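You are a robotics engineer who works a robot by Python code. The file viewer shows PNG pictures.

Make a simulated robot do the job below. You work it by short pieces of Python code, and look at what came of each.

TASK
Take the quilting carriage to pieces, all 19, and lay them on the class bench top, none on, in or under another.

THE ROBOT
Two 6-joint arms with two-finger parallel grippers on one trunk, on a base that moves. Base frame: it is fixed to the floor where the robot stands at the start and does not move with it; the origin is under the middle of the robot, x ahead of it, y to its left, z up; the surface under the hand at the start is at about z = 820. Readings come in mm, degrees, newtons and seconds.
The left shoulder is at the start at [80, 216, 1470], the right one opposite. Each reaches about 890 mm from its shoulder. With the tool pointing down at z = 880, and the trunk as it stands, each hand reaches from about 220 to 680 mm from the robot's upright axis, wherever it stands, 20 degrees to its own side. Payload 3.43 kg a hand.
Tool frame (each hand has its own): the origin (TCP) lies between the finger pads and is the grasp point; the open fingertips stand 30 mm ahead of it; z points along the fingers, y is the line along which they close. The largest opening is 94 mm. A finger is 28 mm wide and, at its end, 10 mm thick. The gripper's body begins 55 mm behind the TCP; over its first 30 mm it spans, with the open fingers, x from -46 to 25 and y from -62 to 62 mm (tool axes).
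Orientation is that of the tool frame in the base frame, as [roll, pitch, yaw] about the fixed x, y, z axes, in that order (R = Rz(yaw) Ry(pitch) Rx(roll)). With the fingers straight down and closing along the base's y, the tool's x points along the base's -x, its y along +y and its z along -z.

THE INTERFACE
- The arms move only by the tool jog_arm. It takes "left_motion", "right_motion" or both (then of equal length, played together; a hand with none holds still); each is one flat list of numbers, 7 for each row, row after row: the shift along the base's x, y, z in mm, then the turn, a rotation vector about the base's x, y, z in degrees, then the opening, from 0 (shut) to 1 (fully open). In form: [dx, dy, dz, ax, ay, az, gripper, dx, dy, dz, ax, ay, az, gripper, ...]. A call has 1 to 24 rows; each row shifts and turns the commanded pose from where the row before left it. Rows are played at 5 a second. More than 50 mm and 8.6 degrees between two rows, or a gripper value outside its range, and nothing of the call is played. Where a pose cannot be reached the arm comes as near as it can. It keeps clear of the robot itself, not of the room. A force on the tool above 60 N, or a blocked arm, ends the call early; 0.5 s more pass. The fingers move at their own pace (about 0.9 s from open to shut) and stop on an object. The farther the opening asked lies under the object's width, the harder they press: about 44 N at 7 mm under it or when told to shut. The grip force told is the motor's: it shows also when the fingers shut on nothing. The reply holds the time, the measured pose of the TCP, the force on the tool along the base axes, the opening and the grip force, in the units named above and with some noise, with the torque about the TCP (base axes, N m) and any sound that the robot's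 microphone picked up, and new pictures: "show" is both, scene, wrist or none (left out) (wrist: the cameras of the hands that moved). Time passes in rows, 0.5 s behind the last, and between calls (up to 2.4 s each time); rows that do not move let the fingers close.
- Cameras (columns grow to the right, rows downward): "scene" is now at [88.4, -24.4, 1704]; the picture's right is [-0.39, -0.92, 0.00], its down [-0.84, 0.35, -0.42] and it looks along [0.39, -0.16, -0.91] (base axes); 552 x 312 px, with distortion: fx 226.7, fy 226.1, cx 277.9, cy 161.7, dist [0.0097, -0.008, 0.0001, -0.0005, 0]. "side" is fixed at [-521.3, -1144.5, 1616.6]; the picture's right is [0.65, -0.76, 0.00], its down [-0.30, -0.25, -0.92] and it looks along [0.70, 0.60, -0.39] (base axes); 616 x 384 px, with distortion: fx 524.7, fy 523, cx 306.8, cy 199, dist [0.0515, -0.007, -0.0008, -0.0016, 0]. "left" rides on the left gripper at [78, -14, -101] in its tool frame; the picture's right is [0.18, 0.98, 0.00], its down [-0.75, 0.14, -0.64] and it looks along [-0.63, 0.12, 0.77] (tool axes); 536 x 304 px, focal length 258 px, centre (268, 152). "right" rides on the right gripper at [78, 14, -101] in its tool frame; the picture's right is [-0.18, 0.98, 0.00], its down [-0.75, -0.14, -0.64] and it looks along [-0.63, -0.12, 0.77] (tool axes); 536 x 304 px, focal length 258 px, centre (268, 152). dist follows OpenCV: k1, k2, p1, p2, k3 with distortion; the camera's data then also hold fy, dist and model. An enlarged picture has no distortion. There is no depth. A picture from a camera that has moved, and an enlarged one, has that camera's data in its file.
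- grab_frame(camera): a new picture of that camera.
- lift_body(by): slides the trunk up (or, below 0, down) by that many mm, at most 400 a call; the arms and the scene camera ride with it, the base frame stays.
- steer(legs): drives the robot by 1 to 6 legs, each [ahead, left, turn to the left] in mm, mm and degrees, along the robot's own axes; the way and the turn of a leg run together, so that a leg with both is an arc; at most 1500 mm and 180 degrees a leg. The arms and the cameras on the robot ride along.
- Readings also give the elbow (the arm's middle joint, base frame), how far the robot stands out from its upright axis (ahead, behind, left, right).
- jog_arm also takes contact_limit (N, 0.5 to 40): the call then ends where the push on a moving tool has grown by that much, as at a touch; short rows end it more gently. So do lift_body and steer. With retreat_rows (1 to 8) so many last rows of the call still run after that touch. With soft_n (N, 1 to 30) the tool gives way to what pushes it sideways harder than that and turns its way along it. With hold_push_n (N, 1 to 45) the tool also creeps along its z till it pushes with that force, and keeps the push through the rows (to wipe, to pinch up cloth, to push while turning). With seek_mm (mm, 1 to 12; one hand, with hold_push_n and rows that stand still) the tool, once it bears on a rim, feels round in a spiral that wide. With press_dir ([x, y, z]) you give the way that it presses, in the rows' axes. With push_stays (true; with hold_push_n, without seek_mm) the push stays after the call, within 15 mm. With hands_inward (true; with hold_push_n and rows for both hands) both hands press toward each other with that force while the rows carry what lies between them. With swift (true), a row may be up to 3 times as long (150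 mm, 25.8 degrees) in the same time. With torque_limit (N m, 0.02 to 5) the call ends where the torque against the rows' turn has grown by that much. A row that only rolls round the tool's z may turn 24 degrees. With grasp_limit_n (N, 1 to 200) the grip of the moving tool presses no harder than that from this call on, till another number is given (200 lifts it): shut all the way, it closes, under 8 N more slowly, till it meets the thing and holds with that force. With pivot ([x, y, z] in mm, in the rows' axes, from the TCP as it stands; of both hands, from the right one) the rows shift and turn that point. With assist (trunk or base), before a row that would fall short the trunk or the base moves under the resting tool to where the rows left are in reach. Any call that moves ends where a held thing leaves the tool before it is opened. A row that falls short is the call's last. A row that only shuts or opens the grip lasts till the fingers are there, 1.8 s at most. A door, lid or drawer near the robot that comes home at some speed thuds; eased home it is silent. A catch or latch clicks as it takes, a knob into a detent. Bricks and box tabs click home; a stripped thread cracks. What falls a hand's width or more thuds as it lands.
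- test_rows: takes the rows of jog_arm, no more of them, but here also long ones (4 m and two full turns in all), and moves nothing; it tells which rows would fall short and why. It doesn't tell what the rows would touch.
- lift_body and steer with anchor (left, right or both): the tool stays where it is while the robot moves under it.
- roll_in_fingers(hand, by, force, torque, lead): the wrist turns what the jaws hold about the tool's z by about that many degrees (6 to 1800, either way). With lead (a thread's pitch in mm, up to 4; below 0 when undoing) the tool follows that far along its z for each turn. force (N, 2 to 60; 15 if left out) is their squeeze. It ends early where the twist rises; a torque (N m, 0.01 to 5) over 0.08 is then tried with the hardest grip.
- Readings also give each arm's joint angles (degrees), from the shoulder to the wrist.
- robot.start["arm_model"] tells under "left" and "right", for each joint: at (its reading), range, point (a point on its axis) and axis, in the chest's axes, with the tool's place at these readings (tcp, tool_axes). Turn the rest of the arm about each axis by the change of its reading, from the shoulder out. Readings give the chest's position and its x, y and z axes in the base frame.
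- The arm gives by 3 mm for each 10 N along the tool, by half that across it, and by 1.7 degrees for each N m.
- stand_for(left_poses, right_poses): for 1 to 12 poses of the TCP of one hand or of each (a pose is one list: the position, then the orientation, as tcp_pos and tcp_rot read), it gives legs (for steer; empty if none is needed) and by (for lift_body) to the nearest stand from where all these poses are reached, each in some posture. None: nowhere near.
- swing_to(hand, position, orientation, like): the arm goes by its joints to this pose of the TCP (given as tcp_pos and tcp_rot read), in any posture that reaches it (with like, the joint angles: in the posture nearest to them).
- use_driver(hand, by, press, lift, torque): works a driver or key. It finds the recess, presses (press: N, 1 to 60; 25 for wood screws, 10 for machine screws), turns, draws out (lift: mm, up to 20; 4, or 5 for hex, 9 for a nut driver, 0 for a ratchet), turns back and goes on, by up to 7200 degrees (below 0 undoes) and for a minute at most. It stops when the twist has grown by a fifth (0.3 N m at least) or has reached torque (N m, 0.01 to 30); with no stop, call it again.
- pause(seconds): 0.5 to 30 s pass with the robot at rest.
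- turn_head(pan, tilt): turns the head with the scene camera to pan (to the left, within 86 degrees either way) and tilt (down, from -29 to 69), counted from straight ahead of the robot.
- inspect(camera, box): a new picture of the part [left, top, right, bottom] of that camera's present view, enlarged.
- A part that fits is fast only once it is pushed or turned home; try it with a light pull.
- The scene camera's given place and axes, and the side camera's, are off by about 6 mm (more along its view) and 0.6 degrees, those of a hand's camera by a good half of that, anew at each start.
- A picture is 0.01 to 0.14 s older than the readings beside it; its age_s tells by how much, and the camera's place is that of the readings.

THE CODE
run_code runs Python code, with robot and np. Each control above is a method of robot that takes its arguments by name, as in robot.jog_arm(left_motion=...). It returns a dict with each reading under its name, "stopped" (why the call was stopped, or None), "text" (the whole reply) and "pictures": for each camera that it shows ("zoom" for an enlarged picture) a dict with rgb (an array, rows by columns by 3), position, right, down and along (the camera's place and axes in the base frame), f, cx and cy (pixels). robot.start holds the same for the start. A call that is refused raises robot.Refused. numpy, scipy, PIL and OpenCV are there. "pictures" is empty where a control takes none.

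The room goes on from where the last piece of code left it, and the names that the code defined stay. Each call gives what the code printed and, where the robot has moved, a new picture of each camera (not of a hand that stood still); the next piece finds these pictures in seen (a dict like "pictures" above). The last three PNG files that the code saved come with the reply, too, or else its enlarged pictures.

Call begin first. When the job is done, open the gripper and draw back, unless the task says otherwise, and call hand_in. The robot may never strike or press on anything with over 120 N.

Request:
begin()

```text
The code runs in /workdir/runs/start0.
time: 0.0
left_tcp_pos: [603.4, 129.0, 1065.2]
left_tcp_rot: [180.0, 0.0, -179.9]
left_ft_force: [0.6, 0.3, -0.7]
left_wrist_torque: [0.0, -0.02, -0.01]
left_grip_width: 93.6
left_finger_force: 0.0
left_joint angles: [-9.5, 31.9, 0.0, 80.7, 0.0, -112.6, 9.5]
left_elbow: [298.7, 178.6, 1180.9]
right_tcp_pos: [392.7, -241.0, 1000.1]
right_tcp_rot: [-180.0, 0.0, 180.0]
right_ft_force: [0.8, -0.4, 0.3]
right_wrist_torque: [-0.03, 0.03, 0.01]
right_grip_width: 94.0
right_finger_force: 0.1
right_joint angles: [4.5, -4.2, 0.0, 119.0, 0.0, -114.8, -4.5]
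right_elbow: [91.2, -216.8, 1105.4]
trunk travel left (down, up): [-801.0, 39.0]
robot x, y, heading: [0.1, 1.3, -0.0]
stands out: [649.0, 332.0, 304.0, 305.0]
chest position: [0.5, 0.4, 1469.2]
chest axes: [[1.0, 0.0, -0.0002], [0.0, 1.0, 0.0], [0.0002, 0.0, 1.0]]
head pan, tilt: [-22.7, 65.2]
at 0 s; pictures: scene, right, left, side
```

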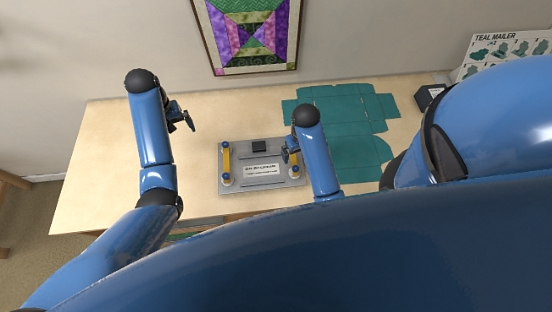

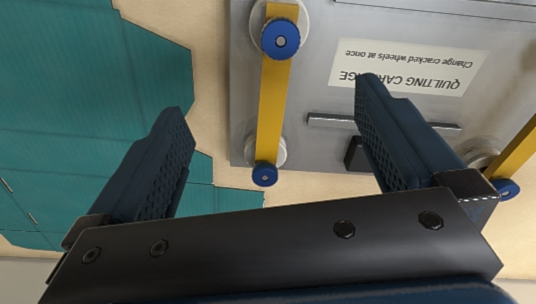

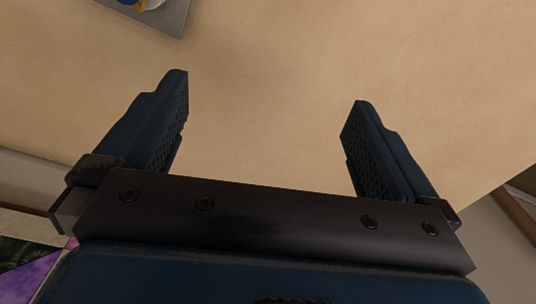

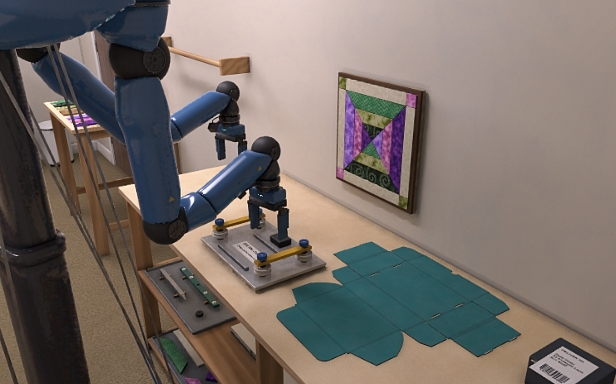

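```python
from PIL import Image
import cv2
print(robot.start.keys())
print(robot.start['arm_model'])
r=robot.inspect(camera='scene',box=[205,120,325,205])
Image.fromarray(r['pictures']['zoom']['rgb']).save('a.png')
print(r['text'])
r=robot.inspect(camera='side',box=[190,190,340,300])
Image.fromarray(r['pictures']['zoom']['rgb']).save('b.png')
print(r['text'])
r=robot.inspect(camera='right',box=[210,0,536,210])
Image.fromarray(r['pictures']['zoom']['rgb']).save('c.png')
print(r['text'])
print({k:v for k,v in r['pictures']['zoom'].items() if k!='rgb'})
```

```text
dict_keys(['stopped', 'text', 'time', 'left_tcp_pos', 'left_tcp_rot', 'left_ft_force', 'left_wrist_torque', 'left_grip_width', 'left_finger_force', 'left_joint angles', 'left_elbow', 'right_tcp_pos', 'right_tcp_rot', 'right_ft_force', 'right_wrist_torque', 'right_grip_width', 'right_finger_force', 'right_joint angles', 'right_elbow', 'trunk travel left (down, up)', 'robot x, y, heading', 'stands out', 'chest position', 'chest axes', 'head pan, tilt', 'pictures', 'arm_model'])
{'left': {'at': [-9.53, 31.91, 0.0, 80.72, 0.0, -112.63, 9.53], 'range': [[-107.0, 107.0], [-66.0, 124.0], [0.0, 0.0], [2.0, 147.0], [-164.0, 164.0], [-115.0, 115.0], [-172.0, 172.0]], 'point': [[79.6, 215.7, 102.1], [79.7, 215.7, 0.2], [136.4, 206.1, -92.1], [299.7, 178.7, -287.8], [406.2, 160.9, -282.8], [602.8, 127.9, -199.7], [602.8, 127.9, -269.7]], 'axis': [[-0.0002, 0.0, 1.0], [-0.1655, -0.9862, 0.0], [0.0, 0.0, 0.0], [-0.1655, -0.9862, 0.0], [-0.9102, 0.1528, -0.3851], [-0.1655, -0.9862, -0.0001], [-0.0003, 0.0, 1.0]], 'slides': [False, False, False, False, False, False, False], 'tcp': [602.8, 127.9, -404.7], 'tool_axes': [[-1.0, 0.0, -0.0003], [0.0, 1.0, 0.0], [0.0003, 0.0, -1.0]]}, 'right': {'at': [4.51, -4.24, 0.0, 119.03, -0.02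, -114.77, -4.53], 'range': [[-107.0, 107.0], [-66.0, 124.0], [0.0, 0.0], [2.0, 147.0], [-164.0, 164.0], [-115.0, 115.0], [-172.0, 172.0]], 'point': [[79.6, -215.6, 102.1], [79.7, -215.6, 0.2], [71.7, -215.0, -108.2], [89.8, -216.4, -363.9], [197.3, -224.9, -354.9], [392.7, -240.3, -264.3], [392.7, -240.3, -334.3]], 'axis': [[0.0002, 0.0, -1.0], [-0.0787, -0.9969, 0.0], [0.0, 0.0, 0.0], [-0.0787, -0.9969, 0.0], [0.9049, -0.0714, 0.4195], [-0.0788, -0.9969, 0.0003], [0.0005, -0.0003, -1.0]], 'slides': [False, False, False, False, False, False, False], 'tcp': [392.8, -240.4, -469.3], 'tool_axes': [[-1.0, -0.0002, -0.0005], [-0.0002, 1.0, -0.0003], [0.0005, -0.0003, -1.0]]}}
3.69 times; it has an f, cx and cy of its own
3.49 times; it has an f, cx and cy of its own
1.45 times; it has an f, cx and cy of its own
{'position': array([ 314.5, -227.8, 1100. ]), 'right': array([ 1.834e-01,  9.830e-01, -8.000e-04]), 'down': array([ 0.7529, -0.1399,  0.6431]), 'along': array([ 0.6321, -0.1185, -0.7658]), 'f': 374.3, 'cx': 148.0, 'cy': 220.0, 'age_s': 0.111}
at 0 s; pictures: a.png, b.png, c.png
```

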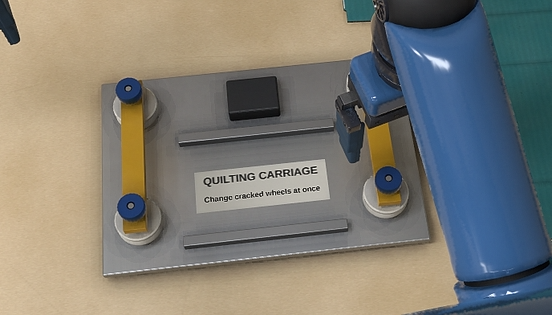

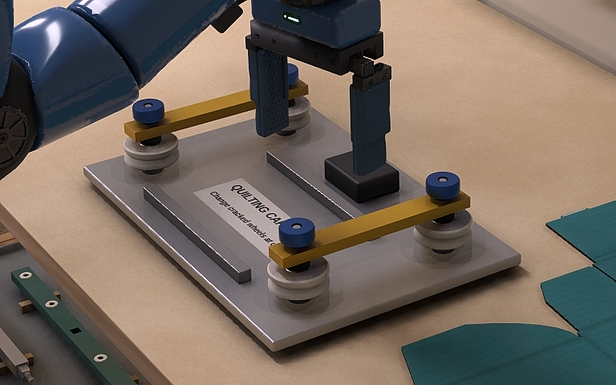

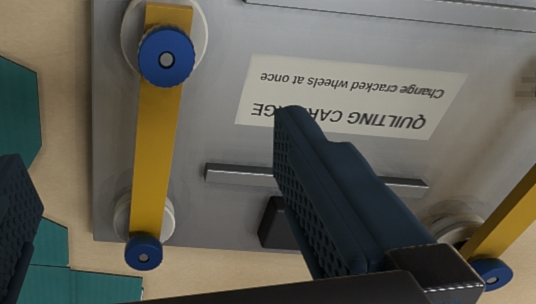

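```python
from scipy.spatial.transform import Rotation as Rot
def save(p,name,scale=1):
    im=Image.fromarray(p['rgb'] if isinstance(p,dict) else p)
    if scale!=1: im=im.resize((int(im.width*scale),int(im.height*scale)),Image.LANCZOS)
    im.save(name)
def zoom(cam,box,name=None,scale=1):
    r=robot.inspect(camera=cam,box=[int(b) for b in box]); p=r['pictures']['zoom']
    if name: save(p,name,scale)
    return p
def ray(p,u,v):
    if 'dist' in p and p['dist'] is not None:
        K=np.array([[p['f'],0,p['cx']],[0,p.get('fy',p['f']),p['cy']],[0,0,1]])
        x,y=cv2.undistortPoints(np.array([[[u,v]]],float),K,np.array(p['dist'],float))[0,0]
    else:
        x=(u-p['cx'])/p['f']; y=(v-p['cy'])/p['f']
    d=np.array(p['along'])+x*np.array(p['right'])+y*np.array(p['down'])
    return np.array(p['position'],float),d/np.linalg.norm(d)
def onz(p,u,v,z):
    o,d=ray(p,u,v); return o+d*(z-o[2])/d[2]
def proj(p,X):
    d=np.array(X,float)-p['position']; z=d@p['along']
    return np.array([p['cx']+p['f']*(d@p['right'])/z,p['cy']+p.get('fy',p['f'])*(d@p['down'])/z])
def tri(rays):
    A=np.zeros((3,3));b=np.zeros(3)
    for o,d in rays:
        M=np.eye(3)-np.outer(d,d);A+=M;b+=M@o
    X=np.linalg.solve(A,b)
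    return X,[float(np.linalg.norm(np.cross(X-o,d))) for o,d in rays]
np.set_printoptions(precision=2,suppress=True)
p=zoom('side',[245,240,325,295],'a.png',1.5)
p=zoom('side',[205,205,285,255],'b.png',1.5)
S0=robot.start['pictures']
print({k:{a:b for a,b in v.items() if a!='rgb'} for k,v in S0.items()})
for nm,sc,si,ri in [('NL',(225.5,176),(220,222),None),('FL',(225,145),(263,211),(506,188)),('NR',(295,169.5),(262,256),(281,41)),('FR',None,(304,242),(265,176))]:
    rs=[]
    if sc: rs.append(ray(S0['scene'],*sc))
    if si: rs.append(ray(S0['side'],*si))
    if ri: rs.append(ray(S0['right'],*ri))
    print(nm,tri(rs))
for uv in [(50,233),(87,101),(450,68),(218,140),(219,194),(308,185),(281,100),(300,88),(370,83),(400,118),(392,160)]:
    print(uv,onz(S0['scene'],*uv,820))
```

```text
{'scene': {'position': array([  88.4,  -24.4, 1704. ]), 'right': array([-0.39, -0.92,  0.  ]), 'down': array([-0.84,  0.35, -0.42]), 'along': array([ 0.39, -0.16, -0.91]), 'f': 226.7, 'cx': 277.9, 'cy': 161.7, 'fy': 226.1, 'dist': array([ 0.01, -0.01,  0.  , -0.  ,  0.  ]), 'model': 'radial', 'age_s': 0.093}, 'right': {'position': array([ 314.5, -227.8, 1100. ]), 'right': array([ 0.18,  0.98, -0.  ]), 'down': array([ 0.75, -0.14,  0.64]), 'along': array([ 0.63, -0.12, -0.77]), 'f': 258.5, 'cx': 268.0, 'cy': 152.0, 'age_s': 0.111}, 'left': {'position': array([ 524.6,  114.4, 1165.2]), 'right': array([-0.18,  0.98, -0.  ]), 'down': array([0.75, 0.14, 0.64]), 'along': array([ 0.63,  0.12, -0.77]), 'f': 258.5, 'cx': 268.0, 'cy': 152.0, 'age_s': 0.101}, 'side': {'position': array([ -521.3, -1144.5,  1616.6]), 'right': array([ 0.65, -0.76,  0.  ]), 'down': array([-0.3 , -0.25, -0.92]), 'along': array([ 0.7 ,  0.6 , -0.39]), 'f': 524.7, 'cx': 306.8, 'cy': 199.0, 'fy': 523.0, 'dist': array([ 0.05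, -0.01, -0.  , -0.  ,  0.  ]), 'model': 'radial', 'age_s': 0.081}}
NL (array([449.56,  40.05, 899.3 ]), [3.667813453105588, 3.6678134531053455])
FL (array([587.68,  -0.81, 897.83]), [3.371046301074933, 6.44787698809895, 3.3297397919729907])
NR (array([ 374.54, -221.66,  900.2 ]), [5.7327778296335925, 3.036966081599322, 7.911151072804164])
FR (array([ 499.37, -265.43,  911.19]), [1.6559171204405516, 1.6559171204405094])
(50, 233) [522.96 717.71 820.  ]
(87, 101) [1127.72  550.74  820.  ]
(450, 68) [  618.96 -1236.51   820.  ]
(218, 140) [668.61  24.1  820.  ]
(219, 194) [424.51  91.78 820.  ]
(308, 185) [ 320.38 -255.43  820.  ]
(281, 100) [ 768.35 -325.83  820.  ]
(300, 88) [ 801.7 -444.4  820. ]
(370, 83) [ 693.3  -788.29  820.  ]
(400, 118) [ 452.89 -800.67  820.  ]
(392, 160) [ 283.05 -638.66  820.  ]
at 0 s; pictures: a.png, b.png
```

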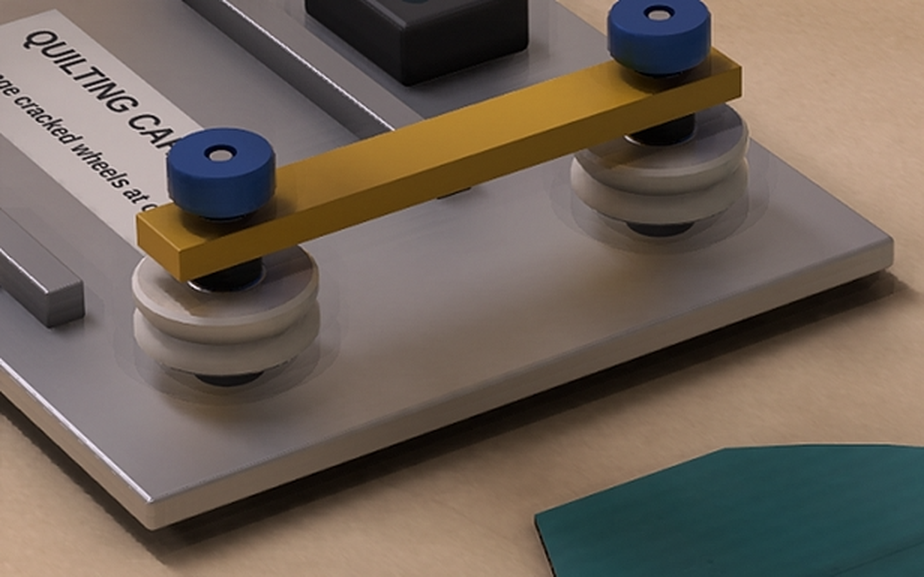

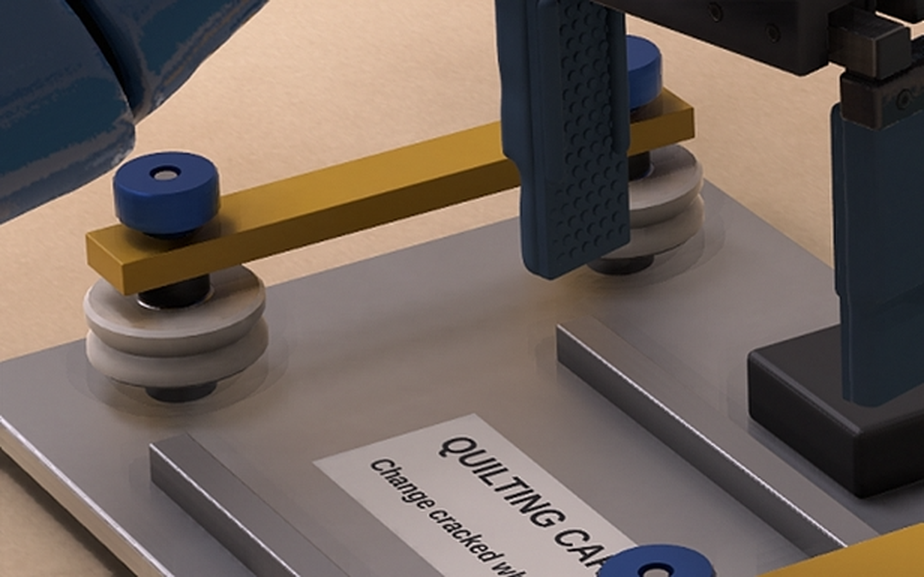

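```python
ST={'r':robot.start}
GR={'left':1.0,'right':1.0}
D0=np.diag([-1.,1,-1])
def Rdown(yaw): return Rot.from_euler('z',yaw,degrees=True).as_matrix()@D0
def upd(r): ST['r']=r; return r
def pose(h,r=None):
    r=r or ST['r']
    return np.array(r[h+'_tcp_pos'],float),Rot.from_euler('xyz',r[h+'_tcp_rot'],degrees=True).as_matrix()
def yawof(R):
    M=R@D0; return np.degrees(np.arctan2(M[1,0],M[0,0]))
def brief(h,r=None):
    r=r or ST['r']; p,R=pose(h,r)
    print(h,'t=%.0f'%r['time'],'p',p,'yaw %.1f'%yawof(R),'z',R[:,2].round(3).tolist(),'F',r[h+'_ft_force'],'T',r[h+'_wrist_torque'],'w',r[h+'_grip_width'],'gf',r[h+'_finger_force'],'stop',r['stopped'])
def extra(r):
    keys=('time','left_','right_','trunk','robot x','stands','chest','head')
    s=[l for l in r['text'].split('\n') if not l.startswith(keys)]
    if s: print('   >>',' | '.join(s))
def mkrows(h,pos=None,R=None,g=None,step=40,astep=8,hold=0):
    p0,R0=pose(h)
    d=np.zeros(3) if pos is None else np.array(pos,float)-p0
    rv=np.zeros(3) if R is None else Rot.from_matrix(R@R0.T).as_rotvec(degrees=True)
    n=int(max(1,np.ceil(np.linalg.norm(d)/step),np.ceil(np.linalg.norm(rv)/astep)))
    g=GR[h] if g is None else g
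    return [list(d/n)+list(rv/n)+[g] for i in range(n)]+[[0]*6+[g]]*hold
def play(h,rows,**kw):
    for i in range(0,len(rows),24):
        ch=rows[i:i+24]
        r=upd(robot.jog_arm(**{h+'_motion':[float(x) for row in ch for x in row]},**kw))
        GR[h]=ch[-1][6]
        extra(r)
        if r['stopped']: print('STOPPED',r['stopped']); break
    return r
def move(h,pos=None,yaw=None,R=None,g=None,step=40,astep=8,hold=0,q=False,**kw):
    if yaw is not None: R=Rdown(yaw)
    r=play(h,mkrows(h,pos,R,g,step,astep,hold),**kw)
    if not q: brief(h)
    return r
def test(h,pos=None,yaw=None,R=None):
    if yaw is not None: R=Rdown(yaw)
    rows=mkrows(h,pos,R,step=100,astep=30)
    r=robot.test_rows(**{h+'_motion':[float(x) for row in rows for x in row]})
    print(r['text'])
def grab(cam):
    r=robot.grab_frame(camera=cam); return r['pictures'][cam]
test('left',[500,25,1000],0)
test('right',[380,-430,990],0)
move('left',[520,22,1010],-16)
move('right',[380,-430,990],0)
```

```text
every row is in reach
every row is in reach
   >> left joints allow a turn about the tool's z of: [180.0, -160.0]
left t=1 p [ 520.4   18.8 1008.9] yaw -16.2 z [-0.0, -0.002, -1.0] F [0.7, -0.6, -0.1] T [-0.01, 0.02, 0.0] w 93.6 gf 0.0 stop None
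   >> right joints allow a turn about the tool's z of: [200.0, -130.0]
right t=3 p [ 379.9 -429.3  990.3] yaw -0.0 z [-0.0, -0.0, -1.0] F [0.7, 0.3, 0.9] T [0.0, 0.0, 0.0] w 94.0 gf 0.0 stop None
at 3 s; pictures: scene, right, left, side
```

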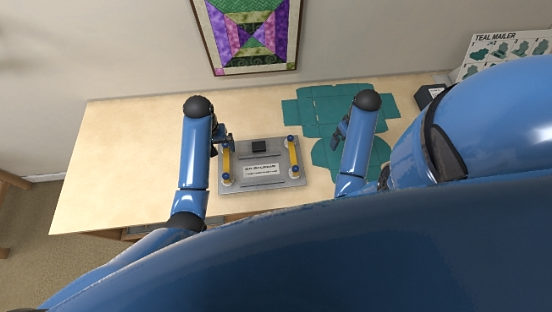

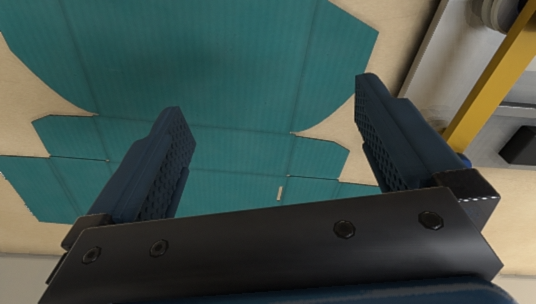

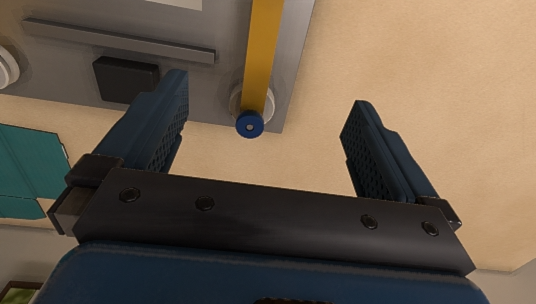

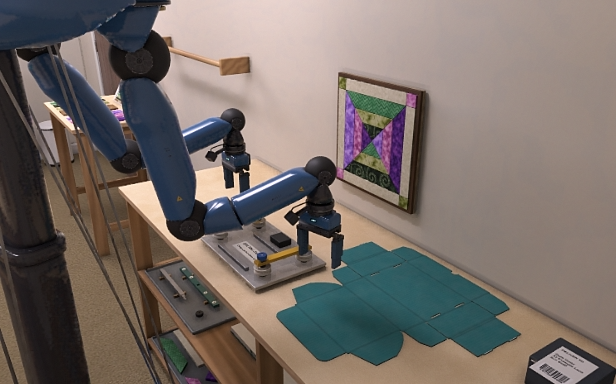

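```python
from scipy import ndimage as ndi
def zoom_at(cam,X,half=24,name=None,p=None):
    p=p or grab(cam)
    u,v=proj(p,X); H,W=p['rgb'].shape[:2]
    dist=np.linalg.norm(np.array(X)-p['position'])
    hh=max(26,half*p['f']/dist); hw=hh*W/H
    if not(0<u<W and 0<v<H): return None
    hw=min(hw,W/2);hh=min(hh,H/2)
    u=np.clip(u,hw,W-hw); v=np.clip(v,hh,H-hh)
    return zoom(cam,[u-hw,v-hh,u+hw,v+hh],name)
def find_hole(z):
    im=z['rgb'].astype(float); im=cv2.GaussianBlur(im,(0,0),1.0)
    r,g,b=im[...,0],im[...,1],im[...,2]
    m=(b>1.45*r)&(b>1.3*g)&(b>55)
    lab,n=ndi.label(m); best=None
    for i in range(1,n+1):
        mm=lab==i
        if mm.sum()<1500: continue
        ho=ndi.binary_fill_holes(mm)&~mm
        l2,n2=ndi.label(ho)
        for j in range(1,n2+1):
            a=(l2==j).sum()
            if a>100 and (best is None or a>best[0]): best=(a,ndi.center_of_mass(l2==j))
    if best is None: return None
    return np.array([best[1][1],best[1][0]])
OBS=[]
def obs(h,name,X):
    z=zoom_at(h,X,half=26)
    if z is None: print(name,'out of view'); return
    c=find_hole(z)
    if c is None: print(name,'no hole'); return
    OBS.append(dict(h=h,n=name,z=z,c=c,pose=pose(h)))
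    print(name,c,onz(z,*c,900))
def sheet(ims,name,cols=3,w=400):
    ims=[np.array(Image.fromarray(i).resize((w,int(w*i.shape[0]/i.shape[1])),Image.LANCZOS)) for i in ims]
    hh=max(i.shape[0] for i in ims); rows=(len(ims)+cols-1)//cols
    S=np.zeros((rows*hh,cols*w,3),np.uint8)
    for k,i in enumerate(ims): S[(k//cols)*hh:(k//cols)*hh+i.shape[0],(k%cols)*w:(k%cols+1)*w]=i
    Image.fromarray(S).save(name)
def marked(z,cs):
    im=z['rgb'].copy()
    for c in cs: cv2.drawMarker(im,(int(round(c[0])),int(round(c[1]))),(255,0,0),cv2.MARKER_CROSS,14,1)
    return im
P={'NL':np.array([450,40,900.]),'FL':np.array([588,-1,900.]),'NR':np.array([372,-222,900.]),'FR':np.array([510,-263,900.])}
obs('left','FL',P['FL'])
for pos,yw in [([450,40,965],-16),([450,40,965],50),([450,40,965],-80),([455,55,995],-16),([570,5,965],-16),([580,0,965],-80),([580,0,965],50)]:
    move('left',pos,yw,hold=1)
    for n in ('NL','FL'): obs('left',n,P[n])
sheet([marked(o['z'],[o['c']]) for o in OBS],'a.png')
```

```text
FL [254.28 118.64] [580.31  -2.45 900.  ]
   >> left joints allow a turn about the tool's z of: [180.0, -160.0]
left t=4 p [449.7  40.7 965.5] yaw -16.2 z [0.002, 0.008, -1.0] F [0.6, -0.4, -0.7] T [-0.02, 0.01, 0.02] w 93.6 gf 0.1 stop None
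NL [229.   142.73] [447.24  33.49 900.  ]
FL no hole
   >> left joints allow a turn about the tool's z of: [240.0, -90.0]
left t=6 p [449.7  38.6 964.2] yaw 50.1 z [0.004, 0.002, -1.0] F [0.8, 0.5, -0.2] T [-0.04, 0.01, 0.02] w 93.6 gf 0.1 stop None
NL [262.89  96.67] [446.25  30.89 900.  ]
FL [282.56 110.14] [580.11  -5.06 900.  ]
   >> left joints allow a turn about the tool's z of: [110.0, -220.0]
left t=10 p [449.8  40.7 964.7] yaw -79.7 z [-0.002, 0.001, -1.0] F [-0.5, 0.6, 0.0] T [0.02, -0.01, 0.01] w 93.6 gf 0.0 stop None
NL [247.46 176.39] [447.93  34.84 900.  ]
FL no hole
   >> left joints allow a turn about the tool's z of: [180.0, -160.0]
left t=12 p [456.   54.9 995.4] yaw -16.1 z [-0.0, -0.002, -1.0] F [-0.9, 0.0, 0.3] T [-0.03, 0.0, 0.02] w 93.6 gf 0.1 stop None
NL [231.57 140.11] [446.91  34.17 900.  ]
FL no hole
   >> left joints allow a turn about the tool's z of: [180.0, -160.0]
left t=14 p [566.5   6.2 963.2] yaw -16.2 z [-0.0, -0.002, -1.0] F [-0.3, -0.2, 0.3] T [0.0, 0.01, 0.0] w 93.6 gf 0.1 stop None
NL out of view
FL [253.84 118.54] [581.02  -2.8  900.  ]
   >> left joints allow a turn about the tool's z of: [110.0, -220.0]
left t=16 p [582.1  -0.7 967.4] yaw -80.0 z [0.001, -0.003, -1.0] F [0.2, -0.1, -0.8] T [0.02, 0.01, 0.0] w 93.6 gf 0.1 stop None
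NL out of view
FL [239.8  156.67] [583.23  -3.39 900.  ]
   >> left joints allow a turn about the tool's z of: [240.0, -90.0]
left t=20 p [580.2  -2.7 964.6] yaw 50.4 z [-0.002, 0.006, -1.0] F [0.7, -0.3, 0.3] T [0.01, -0.01, -0.01] w 93.6 gf 0.1 stop None
NL [312.49  74.44] [446.89  30.99 900.  ]
FL [290.92 112.22] [581.4   -5.58 900.  ]
at 20 s; pictures: scene, left, side, a.png
```

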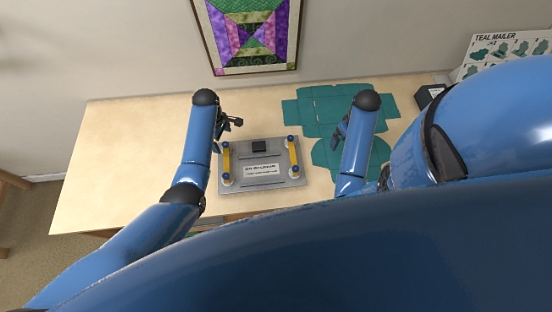

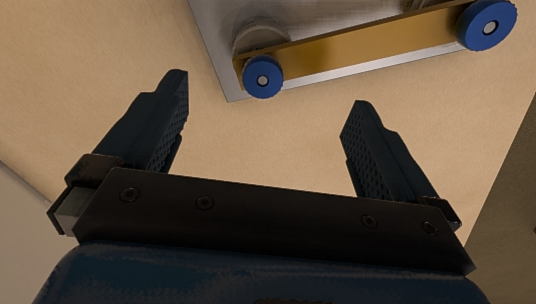

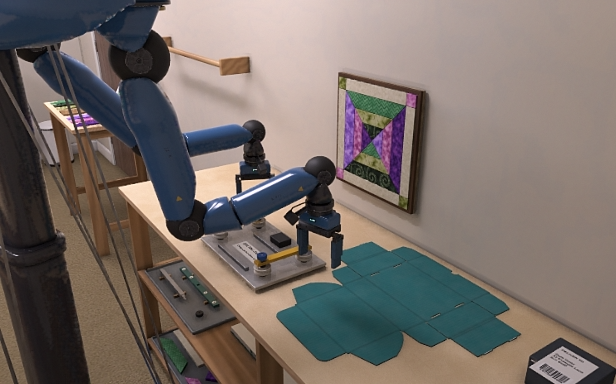

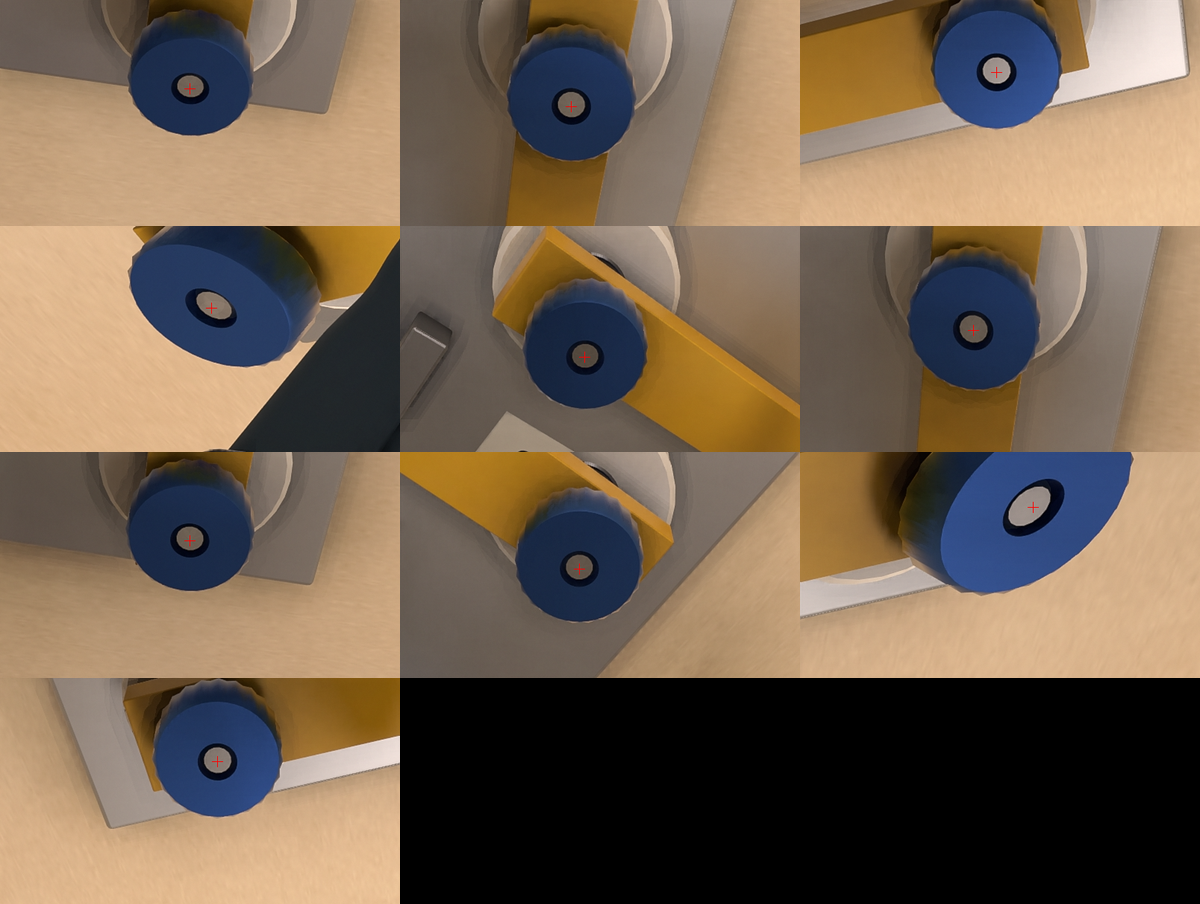

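```python
from scipy.optimize import least_squares
CAL={'left':np.zeros(6),'right':np.zeros(6)}
def corr(z,h,cal=None):
    cal=CAL[h] if cal is None else cal
    C=np.array([z['right'],z['down'],z['along']]).T
    C2=C@Rot.from_rotvec(cal[3:],degrees=True).as_matrix()
    q=dict(z); q['position']=np.array(z['position'])+C@cal[:3]; q['right'],q['down'],q['along']=C2.T
    return q
def solve(h,names):
    O=[o for o in OBS if o['h']==h and o['n'] in names]
    def res(x):
        out=[]
        for o in O:
            X=x[6+3*names.index(o['n']):][:3]
            q=corr(o['z'],h,x[:6]); d=np.linalg.norm(X-q['position'])
            out+=list((proj(q,X)-o['c'])*((X-q['position'])@q['along'])/q['f']/0.35)
        out+=list(x[:3]/2.5)+list(x[3:6]/0.35)
        for i in range(1,len(names)): out.append((x[6+3*i+2]-x[8])/0.3)
        return np.array(out)
    x0=np.concatenate([np.zeros(6)]+[P[n] for n in names])
    s=least_squares(res,x0); cov=np.linalg.inv(s.jac.T@s.jac)
    print('cal',s.x[:6],'\nsd',np.sqrt(np.diag(cov)),'\nres mm',(s.fun[:2*len(O)]*0.35))
    CAL[h]=s.x[:6]
    for i,n in enumerate(names): P[n]=s.x[6+3*i:9+3*i]; print(n,P[n])
solve('left',['NL','FL'])
print(np.linalg.norm(P['NL']-P['FL']))
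move('left',[500,230,1000],-16)
move('right',[380,-330,985],-16)
for pos,yw in [([372,-226,965],-16),([372,-226,965],50),([372,-226,965],-80),([430,-240,985],-16),([505,-263,965],-16),([505,-263,965],-80),([505,-263,965],50),([505,-263,965],100)]:
    move('right',pos,yw,hold=1)
    for n in ('NR','FR'): obs('right',n,P[n])
sheet([marked(o['z'],[o['c']]) for o in OBS if o['h']=='right'],'a.png')
solve('right',['NR','FR'])
print(np.linalg.norm(P['NR']-P['FR']),np.linalg.norm(P['NR']-P['NL']),np.linalg.norm(P['FR']-P['FL']))
```

```text
cal [-0.12  0.45  0.21 -0.27 -0.3   0.04] 
sd [0.6  1.7  1.96 0.22 0.15 0.12 0.21 0.21 2.52 0.23 0.22 2.53] 
res mm [-0.34  0.38  0.09 -0.61  0.02  0.57  0.24 -0.    0.47  0.52 -0.41 -0.25
 -0.49  0.17  0.26 -0.67 -0.    0.03  0.18 -0.12]
NL [448.23  32.42 899.4 ]
FL [582.87  -4.62 899.51]
139.6490293631081
   >> left joints allow a turn about the tool's z of: [150.0, -190.0]
left t=22 p [ 501.5  230.3 1000.3] yaw -16.1 z [-0.003, -0.003, -1.0] F [0.2, -0.2, 0.0] T [-0.04, -0.02, 0.03] w 93.6 gf 0.0 stop None
   >> right joints allow a turn about the tool's z of: [170.0, -160.0]
right t=23 p [ 377.8 -331.2  984.3] yaw -15.8 z [0.001, -0.004, -1.0] F [0.2, 0.2, 0.1] T [0.03, 0.0, -0.05] w 94.0 gf 0.1 stop None
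   >> right joints allow a turn about the tool's z of: [150.0, -180.0]
right t=24 p [ 373.  -223.   966.2] yaw -16.3 z [0.002, -0.0, -1.0] F [0.0, 0.5, 0.8] T [0.0, 0.0, -0.01] w 94.0 gf 0.2 stop None
NR [247.35 200.47] [ 377.85 -229.11  900.  ]
FR no hole
   >> right joints allow a turn about the tool's z of: [220.0, -120.0]
right t=26 p [ 374.4 -227.6  963.9] yaw 50.4 z [-0.005, 0.004, -1.0] F [-0.5, 0.2, 0.4] T [0.03, 0.0, 0.02] w 94.0 gf 0.0 stop None
NR [225.93 157.36] [ 377.2  -227.45  900.  ]
FR no hole
   >> right joints allow a turn about the tool's z of: [90.0, -250.0]
right t=30 p [ 373.6 -226.3  966.9] yaw -80.5 z [-0.006, 0.003, -1.0] F [0.8, 0.3, 0.1] T [0.0, 0.03, 0.01] w 94.0 gf 0.1 stop None
NR [299.86 222.44] [ 376.94 -234.09  900.  ]
FR [308.69 221.03] [ 520.13 -274.47  900.  ]
   >> right joints allow a turn about the tool's z of: [160.0, -180.0]
right t=32 p [ 427.7 -238.4  982.9] yaw -15.9 z [-0.001, 0.004, -1.0] F [-0.1, 0.2, 0.0] T [0.02, 0.05, 0.02] w 94.0 gf 0.1 stop None
NR out of view
FR [257.31 196.49] [ 518.22 -269.27  900.  ]
   >> right joints allow a turn about the tool's z of: [160.0, -180.0]
right t=34 p [ 505.9 -263.8  964.5] yaw -16.0 z [-0.002, 0.004, -1.0] F [-0.3, 0.4, -0.1] T [0.0, 0.03, 0.03] w 94.0 gf 0.1 stop None
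NR out of view
FR [244.17 177.97] [ 511.85 -268.73  900.  ]
   >> right joints allow a turn about the tool's z of: [90.0, -240.0]
right t=36 p [ 504.2 -262.5  968.9] yaw -80.1 z [-0.002, -0.007, -1.0] F [-0.1, 0.3, -0.4] T [0.0, -0.03, -0.01] w 94.0 gf 0.0 stop None
NR [232.3  164.11] [ 368.45 -230.06  900.  ]
FR [273.2 193.7] [ 510.69 -270.19  900.  ]
   >> right joints allow a turn about the tool's z of: [220.0, -110.0]
right t=40 p [ 506.1 -262.6  963.1] yaw 50.5 z [-0.001, -0.004, -1.0] F [-0.3, 0.3, 0.7] T [-0.03, 0.0, 0.02] w 94.0 gf 0.0 stop None
NR out of view
FR [243.89 161.9 ] [ 513.93 -265.3   900.  ]
   >> right joints allow a turn about the tool's z of: [270.0, -60.0]
right t=41 p [ 503.1 -262.5  963.5] yaw 100.0 z [-0.001, -0.002, -1.0] F [-0.1, -0.1, -1.1] T [0.0, -0.01, 0.07] w 94.0 gf 0.0 stop None
NR no hole
FR [263.56 147.07] [ 511.05 -264.18  900.  ]
cal [ 0.66  1.39  1.48  0.08 -0.26 -0.32] 
sd [0.57 1.68 1.95 0.23 0.16 0.12 0.22 0.22 2.56 0.19 0.19 2.57] 
res mm [-1.15  1.25 -0.18  0.47 -1.02 -1.34  0.25 -0.51 -0.63 -0.17  1.02  1.17
  0.08 -0.18  0.31  0.37  0.72 -0.76  0.61 -0.26]
NR [ 375.45 -229.44  909.57]
FR [ 510.29 -267.28  909.65]
140.05051188613263 271.97418777501196 272.6948395663706
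at 41 s; pictures: scene, right, left, side, a.png
```

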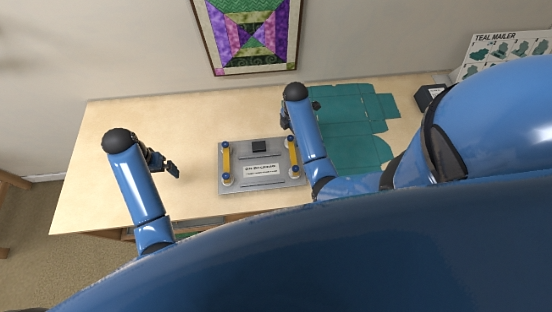

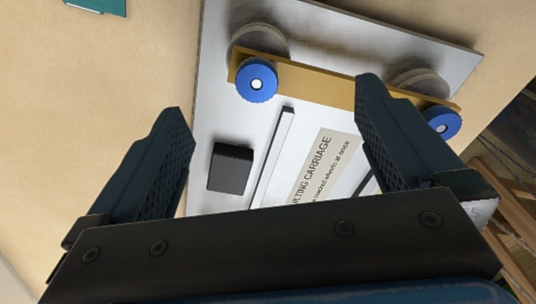

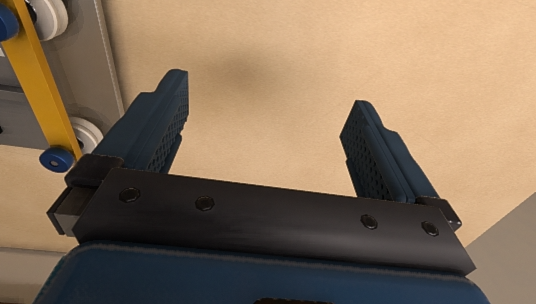

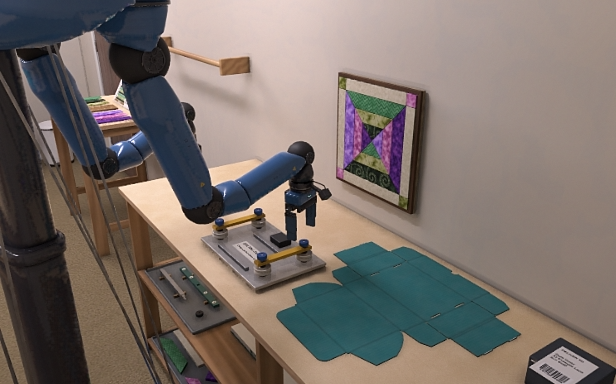

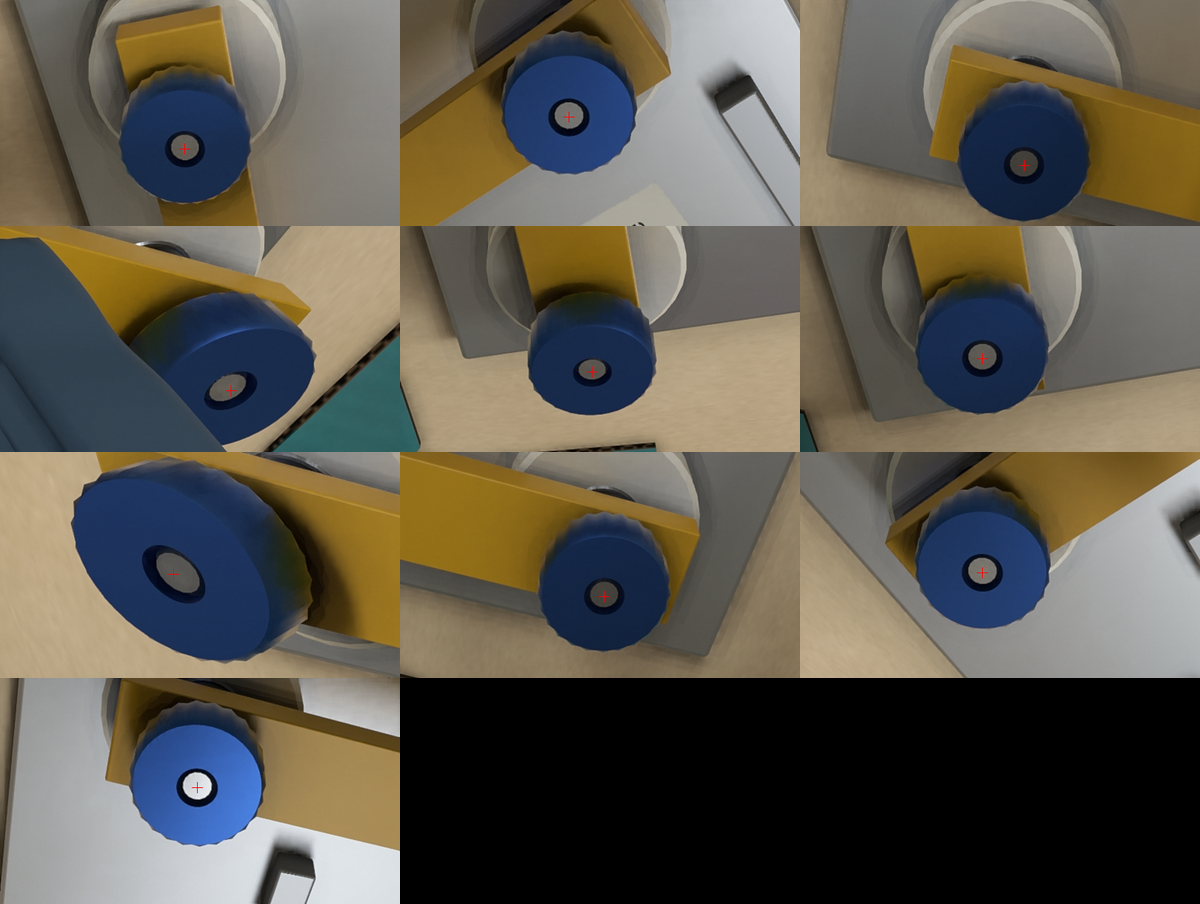

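```python
def fine(h,pos,yaw=None,R=None,g=None,tol=0.7,n=3,**kw):
    if yaw is not None: R=Rdown(yaw)
    r=move(h,pos,R=R,g=g,q=True,**kw)
    for i in range(n):
        if r['stopped']: break
        p,Rn=pose(h)
        ea=0 if R is None else np.degrees(Rot.from_matrix(R@Rn.T).magnitude())
        if np.linalg.norm(p-pos)<tol and ea<0.5: break
        r=move(h,pos,R=R,q=True)
    brief(h); return r
def extra(r):
    keys=('time','left_','right_','trunk','robot x','stands','chest','head','left joints allow','right joints allow')
    s=[l for l in r['text'].split('\n') if not l.startswith(keys)]
    if s: print('   >>',' | '.join(s))
def touch(h,dz,lim=3,step=2):
    n=int(np.ceil(dz/step))
    r=play(h,[[0,0,-dz/n,0,0,0,GR[h]]]*n,contact_limit=lim)
    brief(h); return r
move('right',[400,-330,985],-16)
fine('left',[500,230,870],-16,g=0,hold=2)
r=touch('left',30,step=1.5); print(r['text'])
move('left',[500,230,960],-16)
move('left',[448.2,32.4,960],-16)
fine('left',[448.2,32.4,945],-16)
r=touch('left',22,step=1)
move('left',[448.2,32.4,965],-16)
```

```text
right t=45 p [ 399.8 -330.9  985.4] yaw -16.5 z [0.001, -0.002, -1.0] F [0.5, -0.3, -0.1] T [0.02, 0.01, 0.03] w 94.0 gf 0.1 stop None
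left t=48 p [501.4 229.5 870.5] yaw -16.0 z [0.001, 0.003, -1.0] F [0.7, 0.8, 0.7] T [-0.01, -0.01, 0.03] w 0.1 gf 30.1 stop None
   >> stopped in row 15 (left hand): the force on the tool changed by as much as was asked; the commanded pose now lies on the row's line, as far along as the tool got
STOPPED stopped in row 15 (left hand): the force on the tool changed by as much as was asked; the commanded pose now lies on the row's line, as far along as the tool got
left t=52 p [501.3 229.3 850.8] yaw -16.0 z [0.0, 0.002, -1.0] F [-0.5, 0.9, 0.5] T [-0.01, 0.02, -0.01] w 0.1 gf 30.1 stop stopped in row 15 (left hand): the force on the tool changed by as much as was asked; the commanded pose now lies on the row's line, as far along as the tool got
time: 51.5
left_tcp_pos: [501.3, 229.3, 850.8]
left_tcp_rot: [179.9, 0.0, 164.0]
left_ft_force: [-0.5, 0.9, 0.5]
left_wrist_torque: [-0.01, 0.02, -0.01]
left_grip_width: 0.1
left_finger_force: 30.1
left_joint angles: [1.8, 11.4, 0.0, 73.3, -0.1, -84.7, -17.8]
left_elbow: [185.7, 217.0, 1123.2]
right_tcp_pos: [400.1, -330.7, 985.3]
right_tcp_rot: [-179.8, 0.2, 163.8]
right_ft_force: [0.2, -0.4, -0.4]
right_wrist_torque: [0.02, -0.01, -0.05]
right_grip_width: 94.0
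right_finger_force: 0.1
right_joint angles: [19.8, -0.9, 0.0, 112.9, -0.1, -111.8, -3.6]
right_elbow: [111.4, -224.2, 1107.5]
left joints allow a turn about the tool's z of: [150.0, -190.0]
trunk travel left (down, up): [-801.0, 39.0]
robot x, y, heading: [0.1, 1.3, -0.0]
stands out: [549.0, 332.0, 304.0, 395.0]
chest position: [0.4, 0.4, 1469.2]
chest axes: [[1.0, 0.0, -0.0001], [0.0, 1.0, 0.0], [0.0001, 0.0, 1.0]]
head pan, tilt: [-22.7, 65.2]
stopped in row 15 (left hand): the force on the tool changed by as much as was asked; the commanded pose now lies on the row's line, as far along as the tool got
left t=52 p [501.6 230.5 958.7] yaw -16.0 z [0.003, 0.003, -1.0] F [0.3, -0.6, 1.1] T [0.0, 0.0, 0.01] w 0.1 gf 30.7 stop None
left t=54 p [445.1  32.6 960.8] yaw -16.0 z [-0.0, -0.002, -1.0] F [-0.9, -0.5, -1.0] T [-0.03, -0.01, 0.03] w 0.1 gf 31.0 stop None
left t=56 p [447.8  32.7 944.8] yaw -16.0 z [0.01, 0.003, -1.0] F [1.1, 0.0, 0.2] T [0.01, 0.0, 0.01] w 0.1 gf 30.6 stop None
   >> stopped in row 11 (left hand): the force on the tool changed by as much as was asked; the commanded pose now lies on the row's line, as far along as the tool got
STOPPED stopped in row 11 (left hand): the force on the tool changed by as much as was asked; the commanded pose now lies on the row's line, as far along as the tool got
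left t=59 p [447.3  32.7 934.6] yaw -16.0 z [0.008, 0.003, -1.0] F [-0.9, 0.9, 0.6] T [-0.06, 0.02, -0.01] w 0.1 gf 30.5 stop stopped in row 11 (left hand): the force on the tool changed by as much as was asked; the commanded pose now lies on the row's line, as far along as the tool got
left t=60 p [448.7  31.3 965.2] yaw -16.0 z [-0.0, -0.002, -1.0] F [-0.8, -0.1, -0.7] T [0.0, -0.01, 0.0] w 0.1 gf 30.8 stop None
at 60 s; pictures: scene, right, left, side
```

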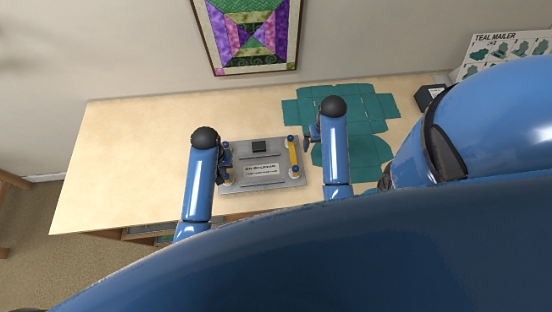

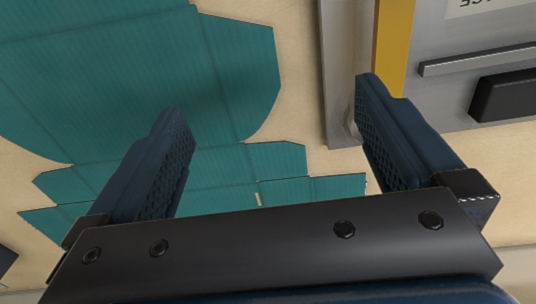

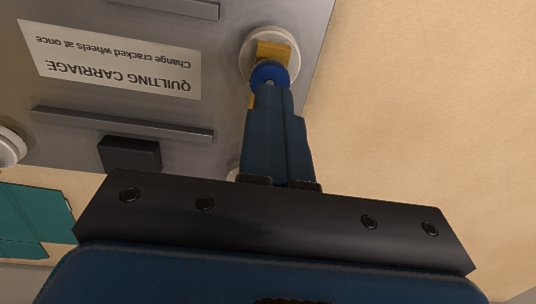

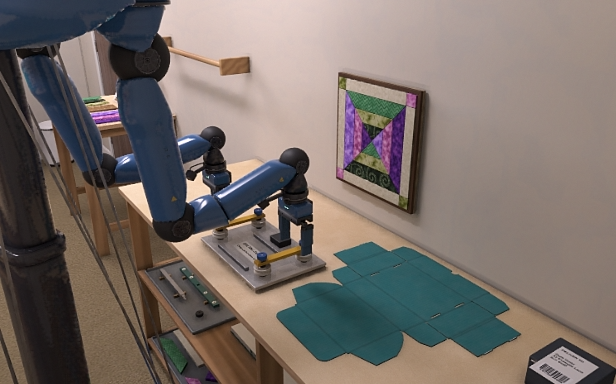

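```python
def solve2(h,names,ztop=904.2):
    O=[o for o in OBS if o['h']==h and o['n'] in names]
    def res(x):
        out=[]
        for o in O:
            X=np.r_[x[6+2*names.index(o['n']):][:2],ztop]
            q=corr(o['z'],h,x[:6])
            out+=list((proj(q,X)-o['c'])*((X-q['position'])@q['along'])/q['f']/0.6)
        out+=list(x[:3]/3)+list(x[3:6]/0.35)
        return np.array(out)
    s=least_squares(res,np.concatenate([np.zeros(6)]+[P[n][:2] for n in names]))
    print('cal',s.x[:6],'\nres mm',(s.fun[:2*len(O)]*0.6))
    CAL[h]=s.x[:6]
    for i,n in enumerate(names): P[n]=np.r_[s.x[6+2*i:8+2*i],ztop]; print(n,P[n])
solve2('left',['NL','FL']); solve2('right',['NR','FR'])
ps=grab('side')
u,v=proj(ps,P['NR']-[0,0,35])
zs=zoom('side',[u-45,v-28,u+45,v+28],'a.png',2)
print(zs['rgb'].shape,zs['f'],proj(zs,P['NR'])*2, proj(zs,P['NR']-[0,0,84])*2, proj(zs,P['NR']+20*zs['right'])*2)
move('left',[448,40,985],-16,g=1)
```

```text
cal [-0.38  3.62 -3.22 -0.21 -0.22  0.04] 
res mm [-0.39  0.41  0.11 -0.58  0.02  0.59  0.08  0.03  0.46  0.55 -0.46 -0.23
 -0.43  0.13  0.25 -0.73  0.07  0.08  0.28 -0.11]
NL [448.23  32.41 904.2 ]
FL [582.84  -4.56 904.2 ]
cal [ 0.35 -1.88  5.39  0.13 -0.18 -0.25] 
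res mm [-1.12  1.21 -0.11  0.47 -0.99 -1.35  0.05 -0.68 -0.66 -0.17  1.04  1.24
  0.11 -0.11  0.41  0.35  0.7  -0.75  0.58 -0.29]
NR [ 375.4  -229.41  904.2 ]
FR [ 510.36 -267.32  904.2 ]
(385, 616, 3) 3599.7 [618.41 243.97] [630.98 601.45] [717.5  243.97]
left t=61 p [449.2  40.6 985.7] yaw -16.0 z [0.003, 0.003, -1.0] F [0.5, -0.1, -1.1] T [-0.02, 0.0, 0.02] w 92.4 gf 3.1 stop None
at 61 s; pictures: scene, left, side, a.png
```

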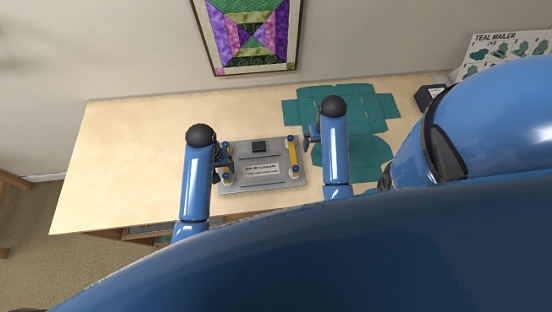

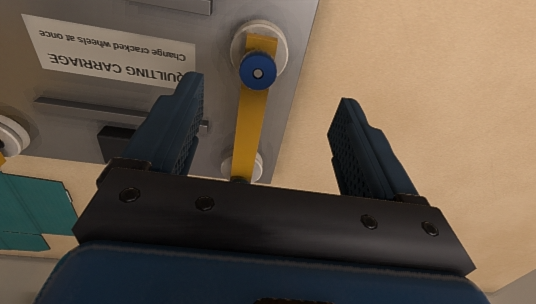

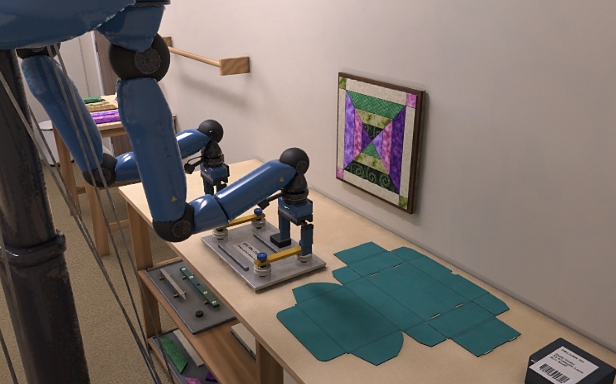

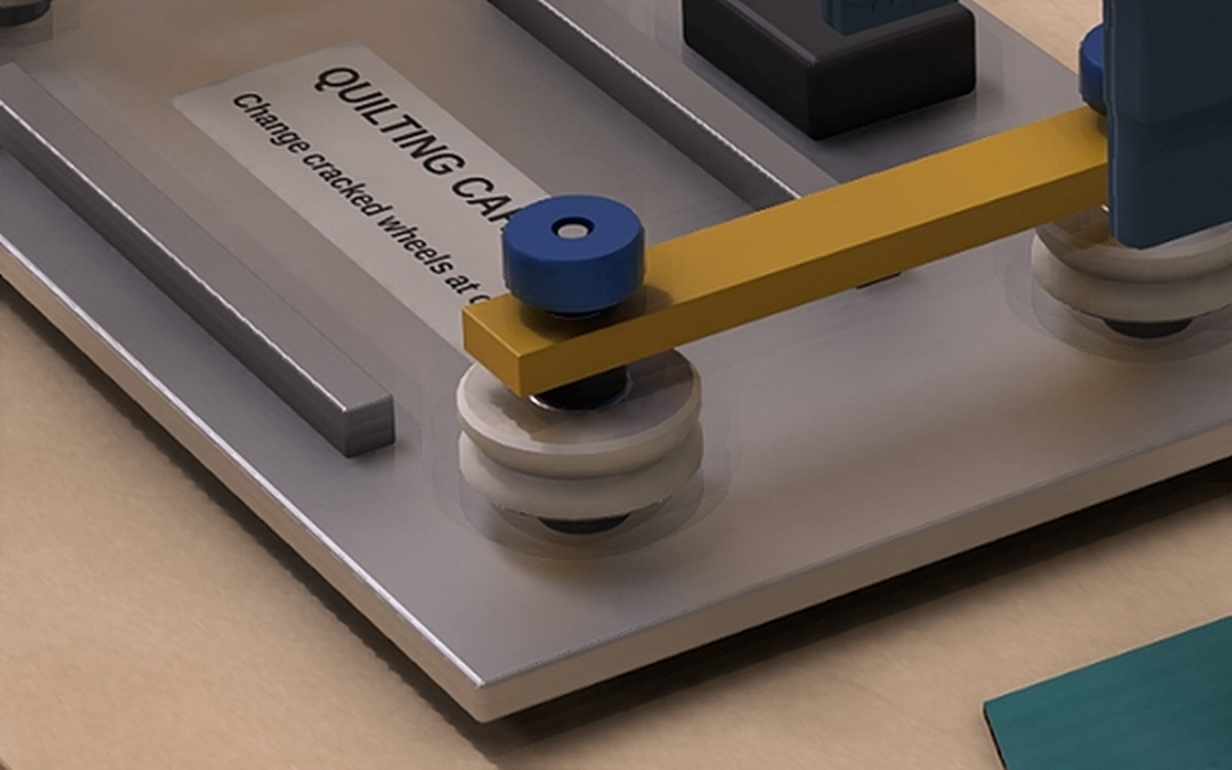

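```python
import time
BY=-15.5
dd=np.array([np.cos(np.radians(BY)),np.sin(np.radians(BY)),0]); ll=np.array([-dd[1],dd[0],0])
def B(d,l,z): return d*dd+l*ll+np.array([0,0,z])
def toB(p): return np.array([p@dd,p@ll,p[2]])
def at(n,z): return np.r_[P[n][:2],z]
def grip(h,g,n=2,**kw):
    r=play(h,[[0]*6+[g]]*n,**kw); brief(h); return r
fine('left',at('NL',950),BY,g=44/94,hold=2)
fine('left',at('NL',921),BY,step=10,contact_limit=8)
grip('left',0,n=4,grasp_limit_n=15)
z=zoom_at('left',P['NL'],half=35,name='a.png')
```

```text
left t=64 p [448.9  31.4 952.6] yaw -15.5 z [-0.002, 0.0, -1.0] F [0.3, 0.2, 0.3] T [-0.03, -0.03, 0.03] w 44.0 gf 0.0 stop None
left t=67 p [450.2  31.1 923. ] yaw -15.6 z [-0.001, 0.002, -1.0] F [-0.2, -0.1, -0.3] T [0.0, 0.02, 0.02] w 44.0 gf 0.1 stop None
left t=69 p [449.7  31.2 922.6] yaw -15.5 z [-0.003, 0.003, -1.0] F [-0.4, 0.2, 1.1] T [-0.03, -0.02, -0.02] w 27.7 gf 12.2 stop None
at 69 s; pictures: scene, left, side, a.png
```

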